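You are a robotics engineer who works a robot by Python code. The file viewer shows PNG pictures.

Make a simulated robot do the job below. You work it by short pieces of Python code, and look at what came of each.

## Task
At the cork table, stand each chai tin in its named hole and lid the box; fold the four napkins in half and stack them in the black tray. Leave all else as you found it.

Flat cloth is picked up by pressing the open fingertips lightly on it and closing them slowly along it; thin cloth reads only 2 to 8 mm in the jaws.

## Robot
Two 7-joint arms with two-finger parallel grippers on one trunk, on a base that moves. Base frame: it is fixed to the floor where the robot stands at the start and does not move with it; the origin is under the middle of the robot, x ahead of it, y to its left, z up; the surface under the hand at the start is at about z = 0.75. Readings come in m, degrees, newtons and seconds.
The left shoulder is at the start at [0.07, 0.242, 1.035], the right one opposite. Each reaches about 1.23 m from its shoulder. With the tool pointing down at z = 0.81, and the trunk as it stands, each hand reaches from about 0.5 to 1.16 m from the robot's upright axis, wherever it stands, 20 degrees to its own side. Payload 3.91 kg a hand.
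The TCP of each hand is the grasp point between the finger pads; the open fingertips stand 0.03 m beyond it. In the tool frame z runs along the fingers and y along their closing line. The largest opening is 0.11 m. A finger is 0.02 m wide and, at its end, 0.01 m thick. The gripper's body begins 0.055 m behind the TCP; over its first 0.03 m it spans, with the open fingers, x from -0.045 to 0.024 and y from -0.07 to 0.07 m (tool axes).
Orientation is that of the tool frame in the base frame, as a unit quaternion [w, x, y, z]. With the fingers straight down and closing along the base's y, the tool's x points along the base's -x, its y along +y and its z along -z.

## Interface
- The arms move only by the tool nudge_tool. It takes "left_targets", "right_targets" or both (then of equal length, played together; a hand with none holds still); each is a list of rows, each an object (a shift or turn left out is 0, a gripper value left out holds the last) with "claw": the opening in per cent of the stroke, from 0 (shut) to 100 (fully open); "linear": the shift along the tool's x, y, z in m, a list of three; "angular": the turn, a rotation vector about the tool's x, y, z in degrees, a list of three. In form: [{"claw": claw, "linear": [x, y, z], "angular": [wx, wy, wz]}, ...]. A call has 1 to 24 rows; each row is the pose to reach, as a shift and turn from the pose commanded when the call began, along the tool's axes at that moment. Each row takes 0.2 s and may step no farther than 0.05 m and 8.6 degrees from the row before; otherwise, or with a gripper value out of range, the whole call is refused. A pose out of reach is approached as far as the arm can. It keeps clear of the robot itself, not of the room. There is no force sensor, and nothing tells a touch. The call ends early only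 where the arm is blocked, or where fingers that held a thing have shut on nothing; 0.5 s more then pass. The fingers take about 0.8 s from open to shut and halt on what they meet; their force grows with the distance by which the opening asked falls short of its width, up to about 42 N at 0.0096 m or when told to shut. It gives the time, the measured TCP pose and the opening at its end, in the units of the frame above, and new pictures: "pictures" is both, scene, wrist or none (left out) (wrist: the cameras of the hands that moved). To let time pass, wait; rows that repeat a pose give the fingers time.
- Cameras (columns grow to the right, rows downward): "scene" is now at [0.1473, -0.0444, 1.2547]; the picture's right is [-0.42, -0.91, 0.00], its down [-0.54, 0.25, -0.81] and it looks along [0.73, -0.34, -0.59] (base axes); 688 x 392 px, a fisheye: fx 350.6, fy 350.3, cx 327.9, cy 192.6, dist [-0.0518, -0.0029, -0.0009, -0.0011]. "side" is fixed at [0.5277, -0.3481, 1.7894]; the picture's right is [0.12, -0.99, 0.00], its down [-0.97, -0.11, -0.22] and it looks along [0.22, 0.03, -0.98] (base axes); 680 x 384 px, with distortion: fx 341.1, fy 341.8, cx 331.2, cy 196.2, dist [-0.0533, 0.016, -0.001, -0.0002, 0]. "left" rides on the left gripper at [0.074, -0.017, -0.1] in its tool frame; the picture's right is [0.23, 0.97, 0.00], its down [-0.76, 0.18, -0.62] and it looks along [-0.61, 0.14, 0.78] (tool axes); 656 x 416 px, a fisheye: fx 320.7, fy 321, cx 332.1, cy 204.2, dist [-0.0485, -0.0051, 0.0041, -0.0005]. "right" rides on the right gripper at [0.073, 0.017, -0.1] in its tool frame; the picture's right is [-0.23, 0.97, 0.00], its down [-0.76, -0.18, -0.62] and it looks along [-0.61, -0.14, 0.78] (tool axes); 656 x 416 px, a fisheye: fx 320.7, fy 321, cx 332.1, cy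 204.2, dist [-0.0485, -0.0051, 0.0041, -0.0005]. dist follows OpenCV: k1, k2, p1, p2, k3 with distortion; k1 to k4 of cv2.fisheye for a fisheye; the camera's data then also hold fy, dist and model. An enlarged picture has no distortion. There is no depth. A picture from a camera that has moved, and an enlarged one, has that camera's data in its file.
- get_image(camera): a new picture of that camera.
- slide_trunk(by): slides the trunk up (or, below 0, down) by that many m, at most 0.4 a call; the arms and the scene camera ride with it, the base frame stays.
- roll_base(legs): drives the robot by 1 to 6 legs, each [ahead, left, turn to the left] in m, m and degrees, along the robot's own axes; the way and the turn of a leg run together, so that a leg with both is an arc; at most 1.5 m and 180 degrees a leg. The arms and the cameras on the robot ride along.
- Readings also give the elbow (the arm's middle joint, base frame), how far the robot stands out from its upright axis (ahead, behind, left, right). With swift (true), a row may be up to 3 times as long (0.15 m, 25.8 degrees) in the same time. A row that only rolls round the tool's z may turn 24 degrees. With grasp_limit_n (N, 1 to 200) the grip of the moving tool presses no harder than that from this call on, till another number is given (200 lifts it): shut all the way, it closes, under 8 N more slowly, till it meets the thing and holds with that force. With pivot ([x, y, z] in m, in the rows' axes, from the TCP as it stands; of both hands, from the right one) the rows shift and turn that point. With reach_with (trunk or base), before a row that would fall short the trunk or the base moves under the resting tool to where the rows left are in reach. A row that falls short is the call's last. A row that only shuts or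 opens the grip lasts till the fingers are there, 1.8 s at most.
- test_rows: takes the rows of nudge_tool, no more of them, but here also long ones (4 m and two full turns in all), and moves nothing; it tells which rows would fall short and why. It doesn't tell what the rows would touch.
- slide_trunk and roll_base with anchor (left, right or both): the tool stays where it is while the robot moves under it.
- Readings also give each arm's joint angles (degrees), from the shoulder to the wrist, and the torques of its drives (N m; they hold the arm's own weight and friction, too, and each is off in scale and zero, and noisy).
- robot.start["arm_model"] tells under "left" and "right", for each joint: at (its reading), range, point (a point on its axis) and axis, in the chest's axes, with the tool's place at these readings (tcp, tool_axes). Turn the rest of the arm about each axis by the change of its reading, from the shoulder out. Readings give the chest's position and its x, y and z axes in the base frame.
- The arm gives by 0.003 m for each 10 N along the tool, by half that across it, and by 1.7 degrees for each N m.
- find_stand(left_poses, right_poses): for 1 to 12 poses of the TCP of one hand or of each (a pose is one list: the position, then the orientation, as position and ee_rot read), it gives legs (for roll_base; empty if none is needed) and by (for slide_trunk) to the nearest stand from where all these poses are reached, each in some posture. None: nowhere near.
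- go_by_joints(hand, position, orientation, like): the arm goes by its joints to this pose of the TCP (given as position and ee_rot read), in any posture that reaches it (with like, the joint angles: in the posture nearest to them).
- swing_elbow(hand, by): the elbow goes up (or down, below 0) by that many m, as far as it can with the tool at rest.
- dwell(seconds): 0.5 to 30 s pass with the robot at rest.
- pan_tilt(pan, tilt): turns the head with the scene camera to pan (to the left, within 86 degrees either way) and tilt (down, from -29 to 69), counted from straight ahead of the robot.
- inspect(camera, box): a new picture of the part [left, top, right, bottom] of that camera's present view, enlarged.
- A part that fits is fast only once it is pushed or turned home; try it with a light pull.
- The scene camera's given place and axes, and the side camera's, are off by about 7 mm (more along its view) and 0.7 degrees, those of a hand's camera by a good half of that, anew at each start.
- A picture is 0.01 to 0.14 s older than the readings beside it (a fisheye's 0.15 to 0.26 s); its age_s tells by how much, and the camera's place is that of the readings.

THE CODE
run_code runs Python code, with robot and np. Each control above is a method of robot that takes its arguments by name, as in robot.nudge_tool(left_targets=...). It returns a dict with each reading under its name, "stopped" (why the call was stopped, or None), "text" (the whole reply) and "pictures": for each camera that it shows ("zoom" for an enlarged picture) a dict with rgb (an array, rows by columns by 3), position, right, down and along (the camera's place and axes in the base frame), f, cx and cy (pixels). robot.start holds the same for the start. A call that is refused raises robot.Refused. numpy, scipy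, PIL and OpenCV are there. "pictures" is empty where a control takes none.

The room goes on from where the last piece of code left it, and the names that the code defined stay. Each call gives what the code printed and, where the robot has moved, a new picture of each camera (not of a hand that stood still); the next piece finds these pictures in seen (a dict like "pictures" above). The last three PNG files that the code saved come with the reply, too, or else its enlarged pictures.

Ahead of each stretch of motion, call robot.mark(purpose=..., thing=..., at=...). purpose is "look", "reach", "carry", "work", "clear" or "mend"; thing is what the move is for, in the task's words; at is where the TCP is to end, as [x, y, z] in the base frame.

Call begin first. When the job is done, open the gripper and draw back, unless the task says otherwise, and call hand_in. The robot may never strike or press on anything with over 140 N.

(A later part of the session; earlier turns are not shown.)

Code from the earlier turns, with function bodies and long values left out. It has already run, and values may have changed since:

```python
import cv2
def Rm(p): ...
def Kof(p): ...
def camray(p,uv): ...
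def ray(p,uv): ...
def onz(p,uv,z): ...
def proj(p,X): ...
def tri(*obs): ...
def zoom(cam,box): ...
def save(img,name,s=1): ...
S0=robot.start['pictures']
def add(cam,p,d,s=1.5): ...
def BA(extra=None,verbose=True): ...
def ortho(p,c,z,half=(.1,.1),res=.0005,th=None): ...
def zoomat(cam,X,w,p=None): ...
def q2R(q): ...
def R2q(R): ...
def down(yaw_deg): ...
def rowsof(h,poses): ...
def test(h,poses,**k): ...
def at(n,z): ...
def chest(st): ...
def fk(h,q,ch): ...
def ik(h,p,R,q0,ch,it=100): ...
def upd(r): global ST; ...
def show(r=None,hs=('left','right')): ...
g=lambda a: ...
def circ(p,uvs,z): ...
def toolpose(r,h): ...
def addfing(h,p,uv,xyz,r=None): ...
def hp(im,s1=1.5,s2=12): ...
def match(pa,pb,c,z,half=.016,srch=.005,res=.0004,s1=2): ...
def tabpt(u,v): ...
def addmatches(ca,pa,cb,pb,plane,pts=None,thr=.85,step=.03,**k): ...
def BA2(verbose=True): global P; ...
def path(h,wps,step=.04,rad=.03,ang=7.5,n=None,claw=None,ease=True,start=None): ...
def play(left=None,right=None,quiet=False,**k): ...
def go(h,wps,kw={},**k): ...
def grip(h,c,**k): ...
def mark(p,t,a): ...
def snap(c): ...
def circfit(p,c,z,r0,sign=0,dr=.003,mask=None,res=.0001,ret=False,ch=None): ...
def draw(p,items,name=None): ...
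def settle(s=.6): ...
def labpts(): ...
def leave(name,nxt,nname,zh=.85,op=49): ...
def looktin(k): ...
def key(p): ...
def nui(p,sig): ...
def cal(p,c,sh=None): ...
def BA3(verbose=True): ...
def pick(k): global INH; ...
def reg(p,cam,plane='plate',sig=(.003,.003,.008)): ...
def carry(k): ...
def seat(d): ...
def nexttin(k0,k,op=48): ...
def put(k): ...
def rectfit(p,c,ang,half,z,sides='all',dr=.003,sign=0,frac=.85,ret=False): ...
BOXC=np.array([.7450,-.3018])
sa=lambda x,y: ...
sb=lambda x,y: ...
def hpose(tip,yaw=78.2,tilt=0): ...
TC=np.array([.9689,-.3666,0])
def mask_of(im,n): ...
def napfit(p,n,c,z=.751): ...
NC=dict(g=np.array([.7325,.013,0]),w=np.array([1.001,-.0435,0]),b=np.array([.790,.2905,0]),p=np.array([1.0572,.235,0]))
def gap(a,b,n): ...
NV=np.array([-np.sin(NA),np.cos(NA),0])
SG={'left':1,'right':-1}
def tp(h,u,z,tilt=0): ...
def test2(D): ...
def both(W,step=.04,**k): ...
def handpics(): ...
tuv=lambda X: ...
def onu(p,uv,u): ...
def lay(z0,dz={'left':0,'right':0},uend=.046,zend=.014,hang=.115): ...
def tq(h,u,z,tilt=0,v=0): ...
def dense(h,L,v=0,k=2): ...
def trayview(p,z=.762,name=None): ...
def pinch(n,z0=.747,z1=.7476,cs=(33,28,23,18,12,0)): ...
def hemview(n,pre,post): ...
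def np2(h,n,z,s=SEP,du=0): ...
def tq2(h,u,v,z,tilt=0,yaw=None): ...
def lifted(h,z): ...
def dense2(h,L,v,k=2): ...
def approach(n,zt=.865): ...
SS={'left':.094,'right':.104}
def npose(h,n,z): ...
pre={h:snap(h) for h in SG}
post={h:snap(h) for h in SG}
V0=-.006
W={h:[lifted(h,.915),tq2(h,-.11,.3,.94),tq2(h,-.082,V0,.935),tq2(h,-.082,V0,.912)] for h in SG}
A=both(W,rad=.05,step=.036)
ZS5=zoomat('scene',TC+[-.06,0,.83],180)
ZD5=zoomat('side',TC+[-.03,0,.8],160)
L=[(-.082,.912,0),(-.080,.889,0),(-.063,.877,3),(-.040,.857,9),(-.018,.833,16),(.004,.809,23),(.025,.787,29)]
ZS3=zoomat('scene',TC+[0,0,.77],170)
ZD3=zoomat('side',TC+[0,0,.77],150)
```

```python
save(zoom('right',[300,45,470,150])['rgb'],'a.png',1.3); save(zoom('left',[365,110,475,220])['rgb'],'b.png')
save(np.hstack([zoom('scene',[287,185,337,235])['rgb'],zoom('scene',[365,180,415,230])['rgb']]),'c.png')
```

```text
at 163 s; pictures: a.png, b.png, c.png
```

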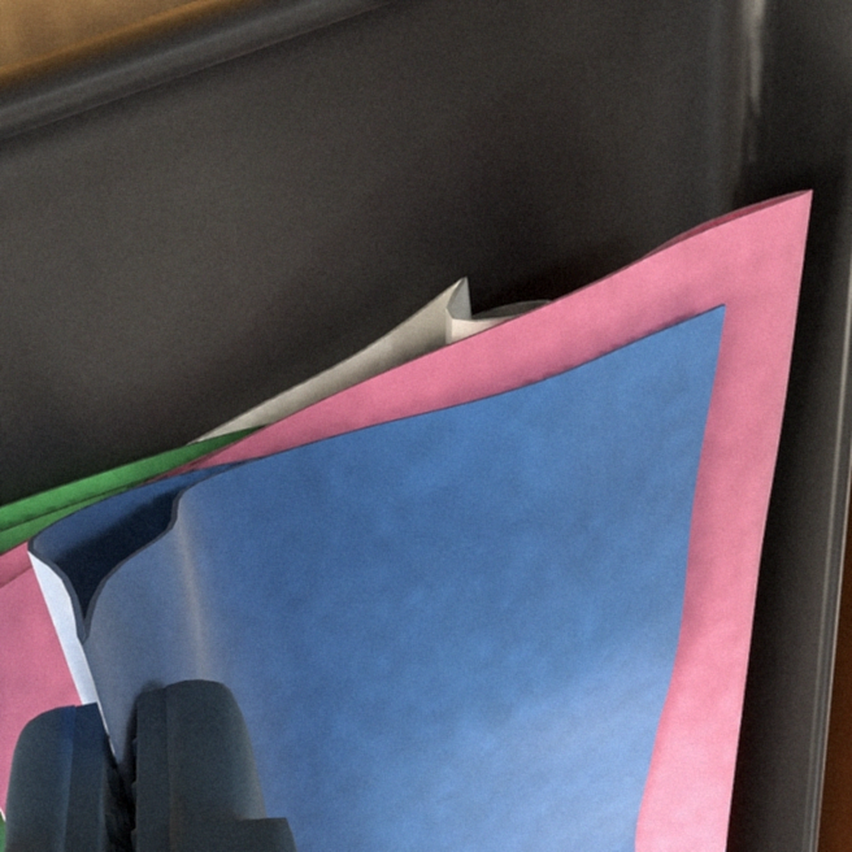

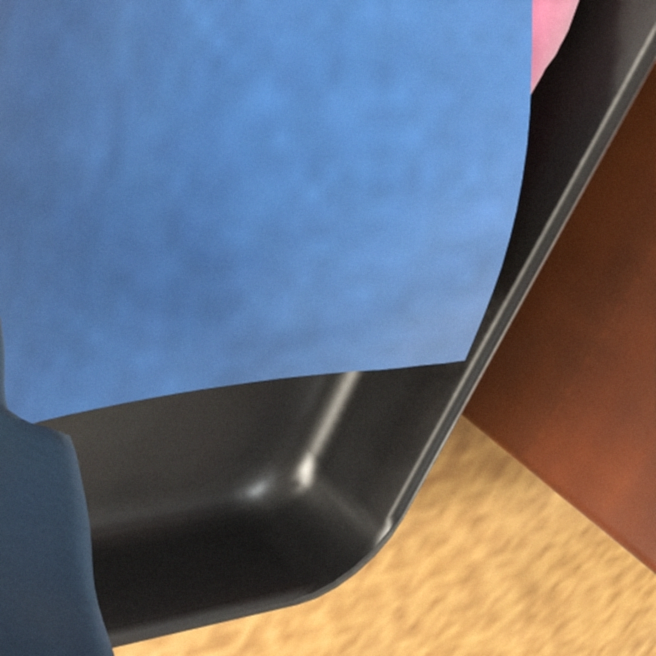

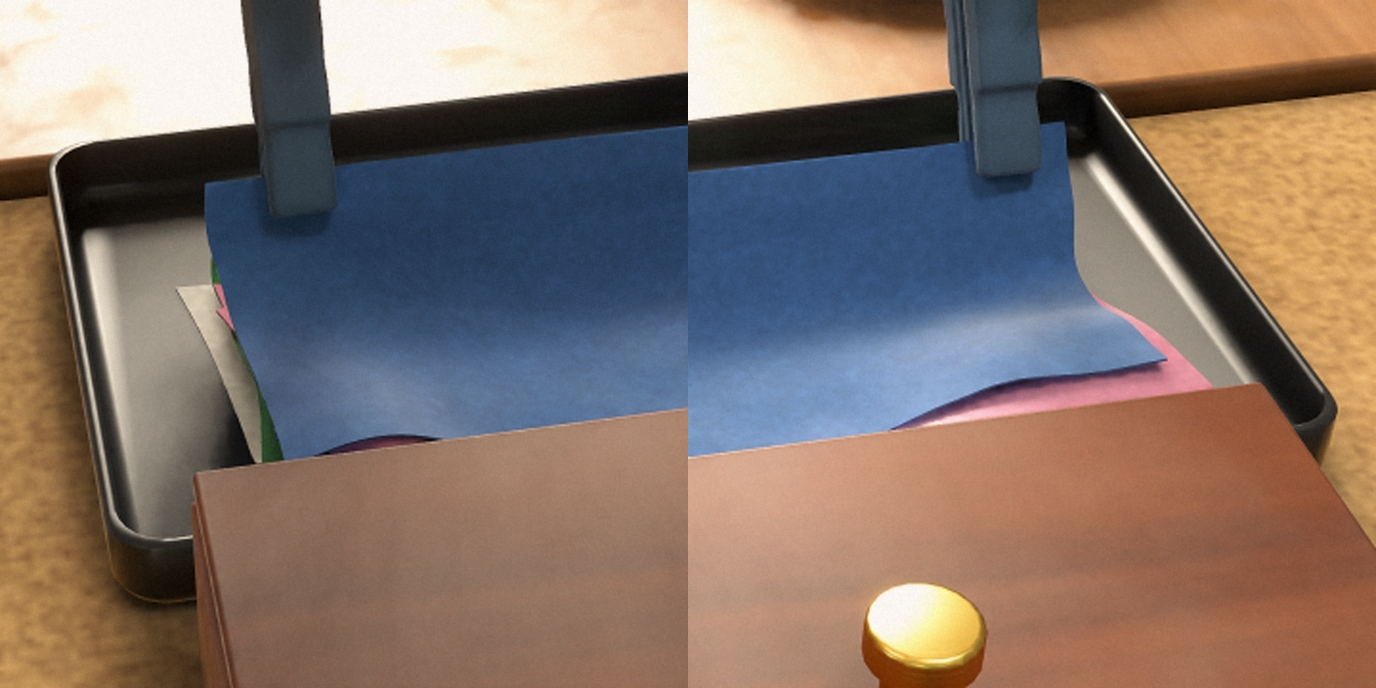

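```python
U={'left':.034,'right':.029}
play(**{h:[tq2(h,U[h],V0,.786,29)+(0,),tq2(h,U[h],V0,.786,29)+(20,)] for h in SG},quiet=True)
mark('clear','blue napkin',tq2('right',.03,V0-.03,.93,0)[0])
A=both({h:[tq2(h,U[h]+.018,V0,.816,27)+(28,),tq2(h,.03,V0+SG[h]*.03,.93,0)+(100,)] for h in SG},step=.035,ang=7)
play(**A)
handpics()
ZS3=zoomat('scene',TC+[0,0,.77],150); ZD3=zoomat('side',TC+[0,0,.77],150); save(ZS3['rgb'],'b.png'); _=trayview(ZD3,.776,'c.png')
```

```text
t 166.2 stopped None chest [0.2459, -0.005, 1.0402]
left [1.0203, -0.2498, 0.9624] cmd [ 1.0228 -0.2511  0.96  ] rot err [0.   0.   0.12] w 0.1096 q [101.9, 1.9, -93.0, 76.3, -78.4, 90.0, -27.4] el [0.835, 0.226, 1.151]
right [0.9705, -0.506, 0.9604] cmd [ 0.9714 -0.5057  0.96  ] rot err [ 0.    0.   -0.05] w 0.11 q [95.0, 69.7, -83.2, 102.1, 93.6, -100.5, -45.6] el [0.528, -0.736, 1.065]
at 166 s; pictures: scene, right, left, side, a.png, b.png, c.png
```

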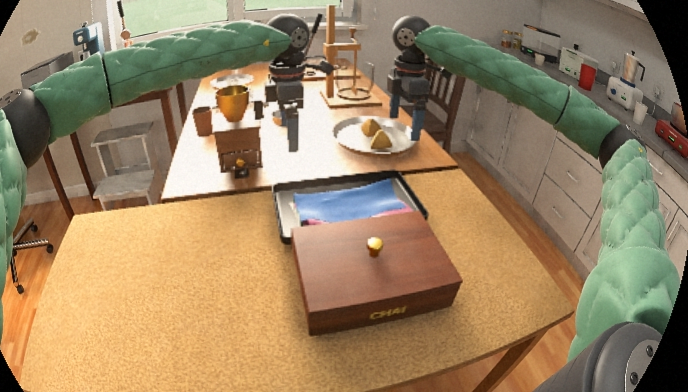

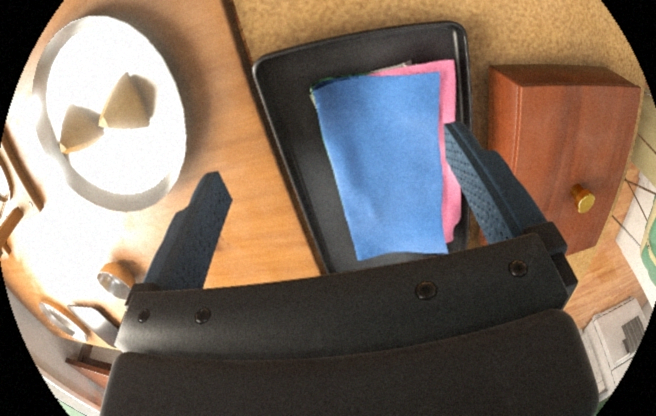

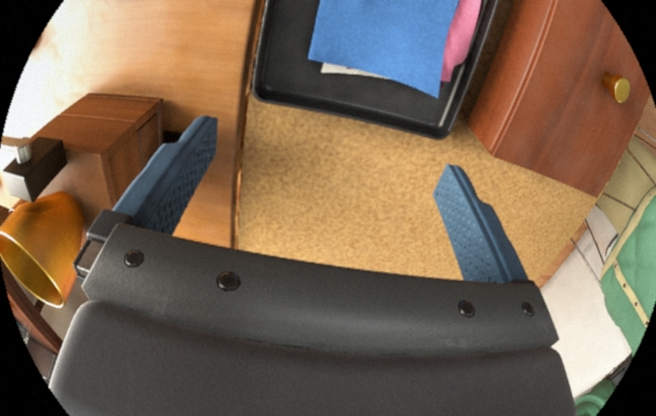

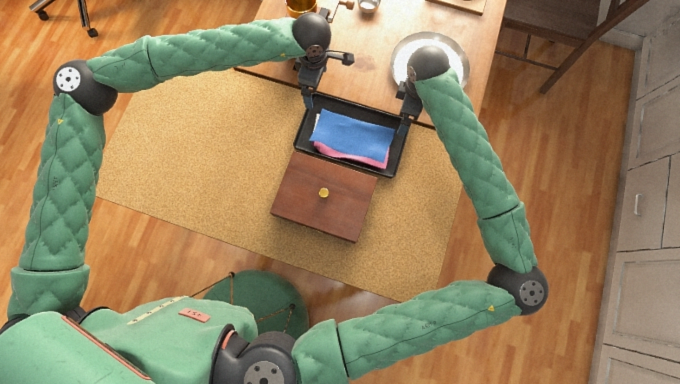

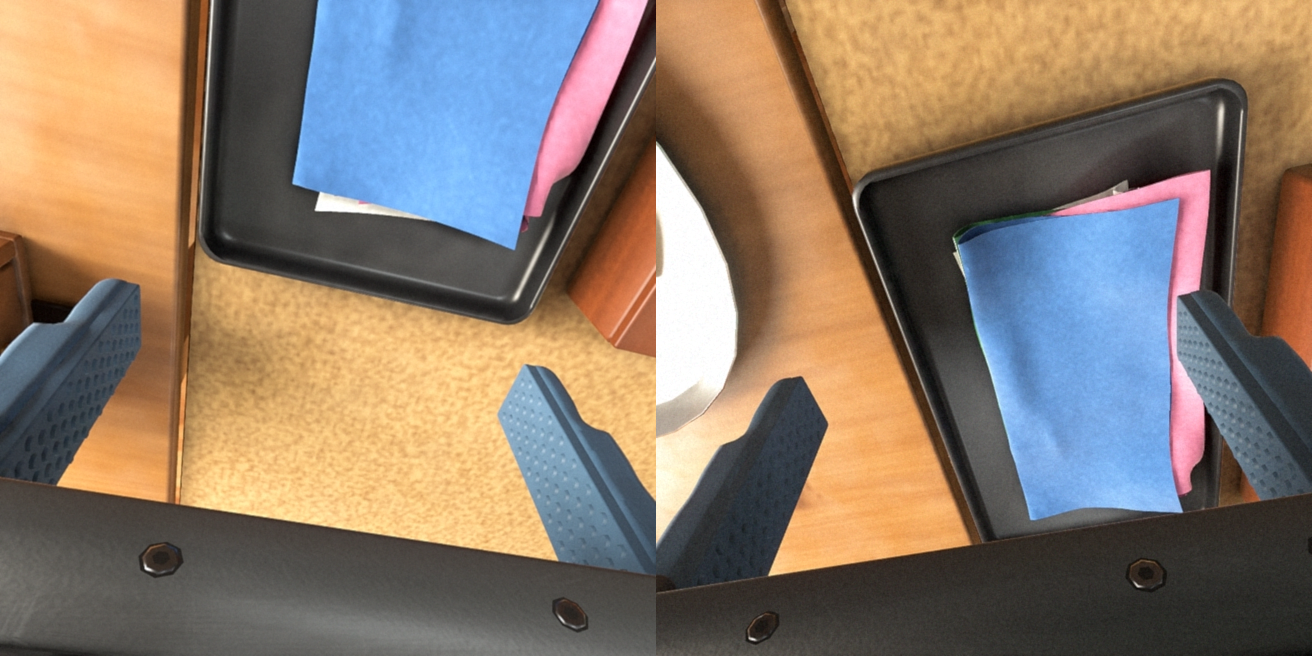

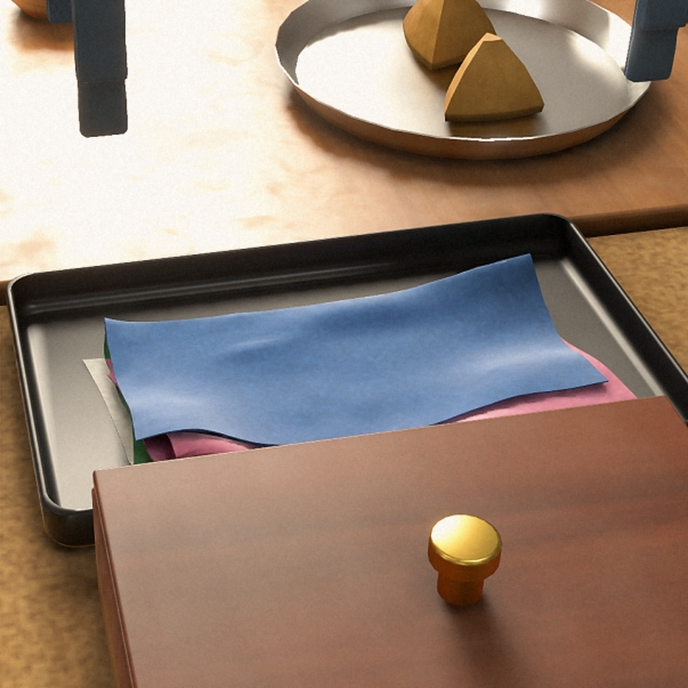

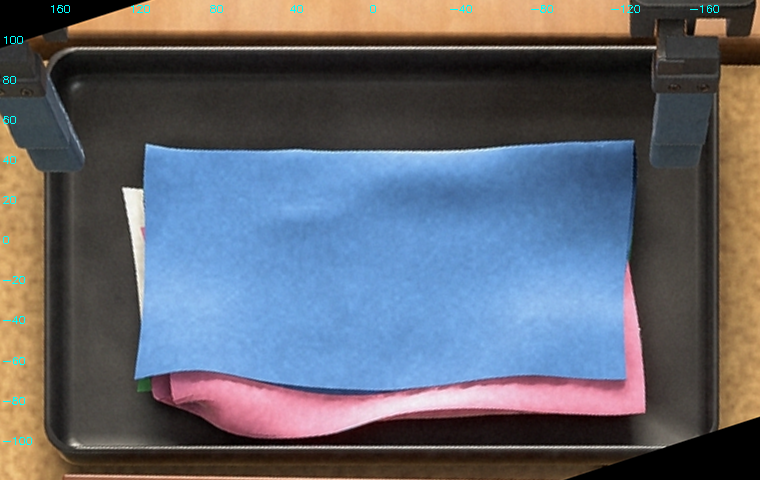

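```python
zh=zoom('side',[255,130,395,252]); print('lid',rectfit(cal(zh,'side'),BOXC,77.5,[.1321,.0986],.82,dr=.002))
zt=zoom('side',[285,80,425,190]); print('tray',rectfit(cal(zt,'side'),TC,78.6,[.1702,.1016],.768,dr=.003,frac=.7))
now=snap('side'); d=np.abs(cv2.GaussianBlur(now['rgb'],(0,0),1).astype(int)-cv2.GaussianBlur(S0['side']['rgb'],(0,0),1).astype(int)).max(2)
save(np.vstack([S0['side']['rgb'],now['rgb'],np.repeat(np.clip(d*4,0,255)[...,None],3,2)]),'a.png')
save(zoom('scene',[280,200,475,345])['rgb'],'b.png'); save(zoom('right',[290,40,480,270])['rgb'],'c.png')
```

```text
lid (array([ 0.7455, -0.3024]), np.float64(77.69356412147037), array([0.132 , 0.0991]), np.float64(0.00012843227095221676))
tray (array([ 0.9699, -0.3668]), np.float64(78.64962915919469), array([0.1702, 0.1006]), np.float64(0.00011411486220005984))
at 166 s; pictures: a.png, b.png, c.png
```

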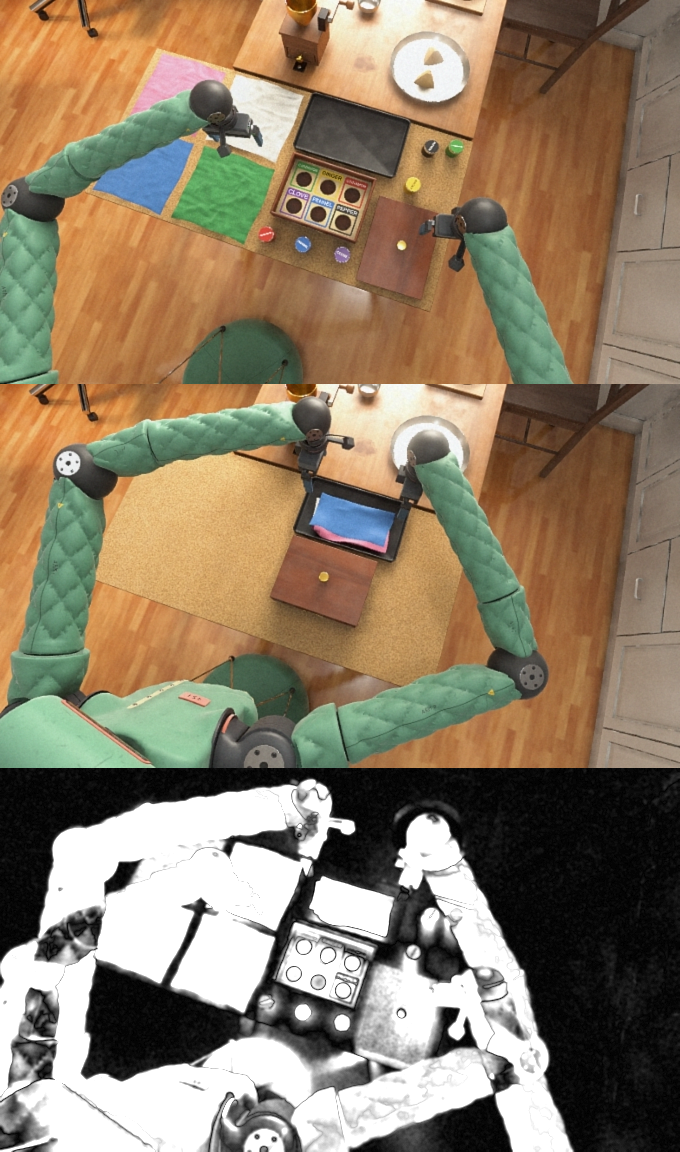

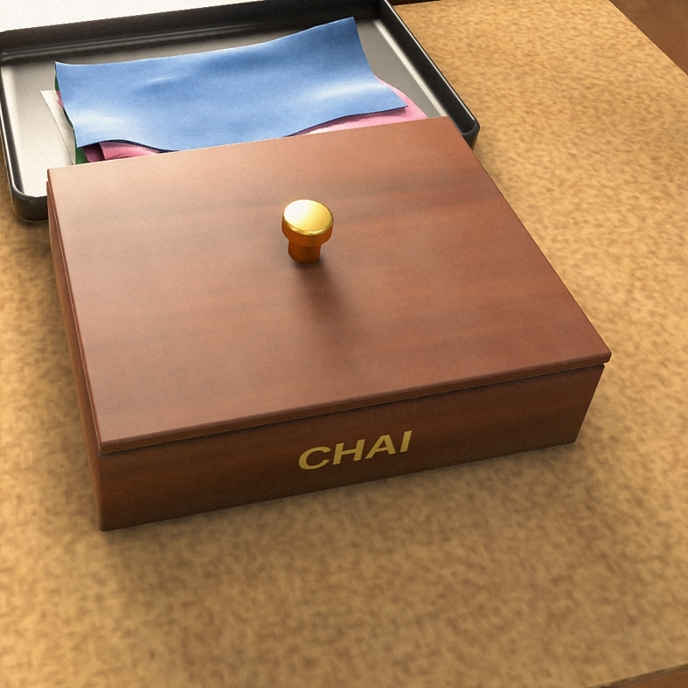

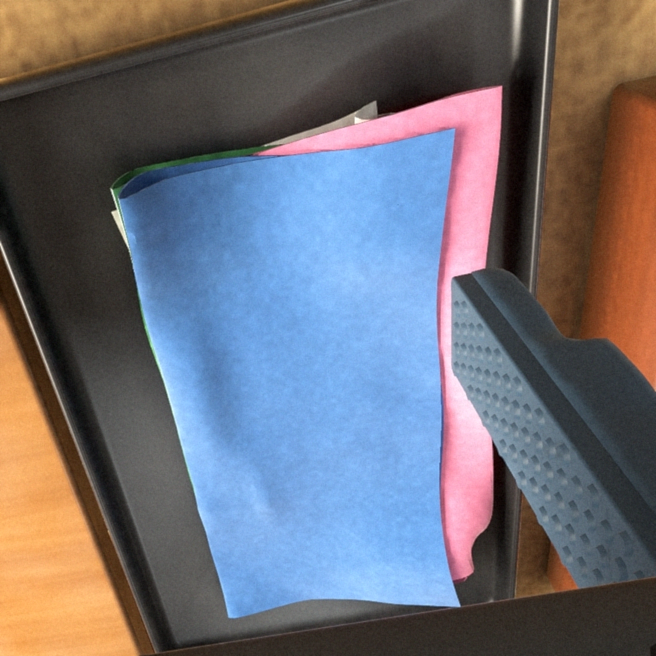

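Request:
hand_in()

```text
Handed in.
```

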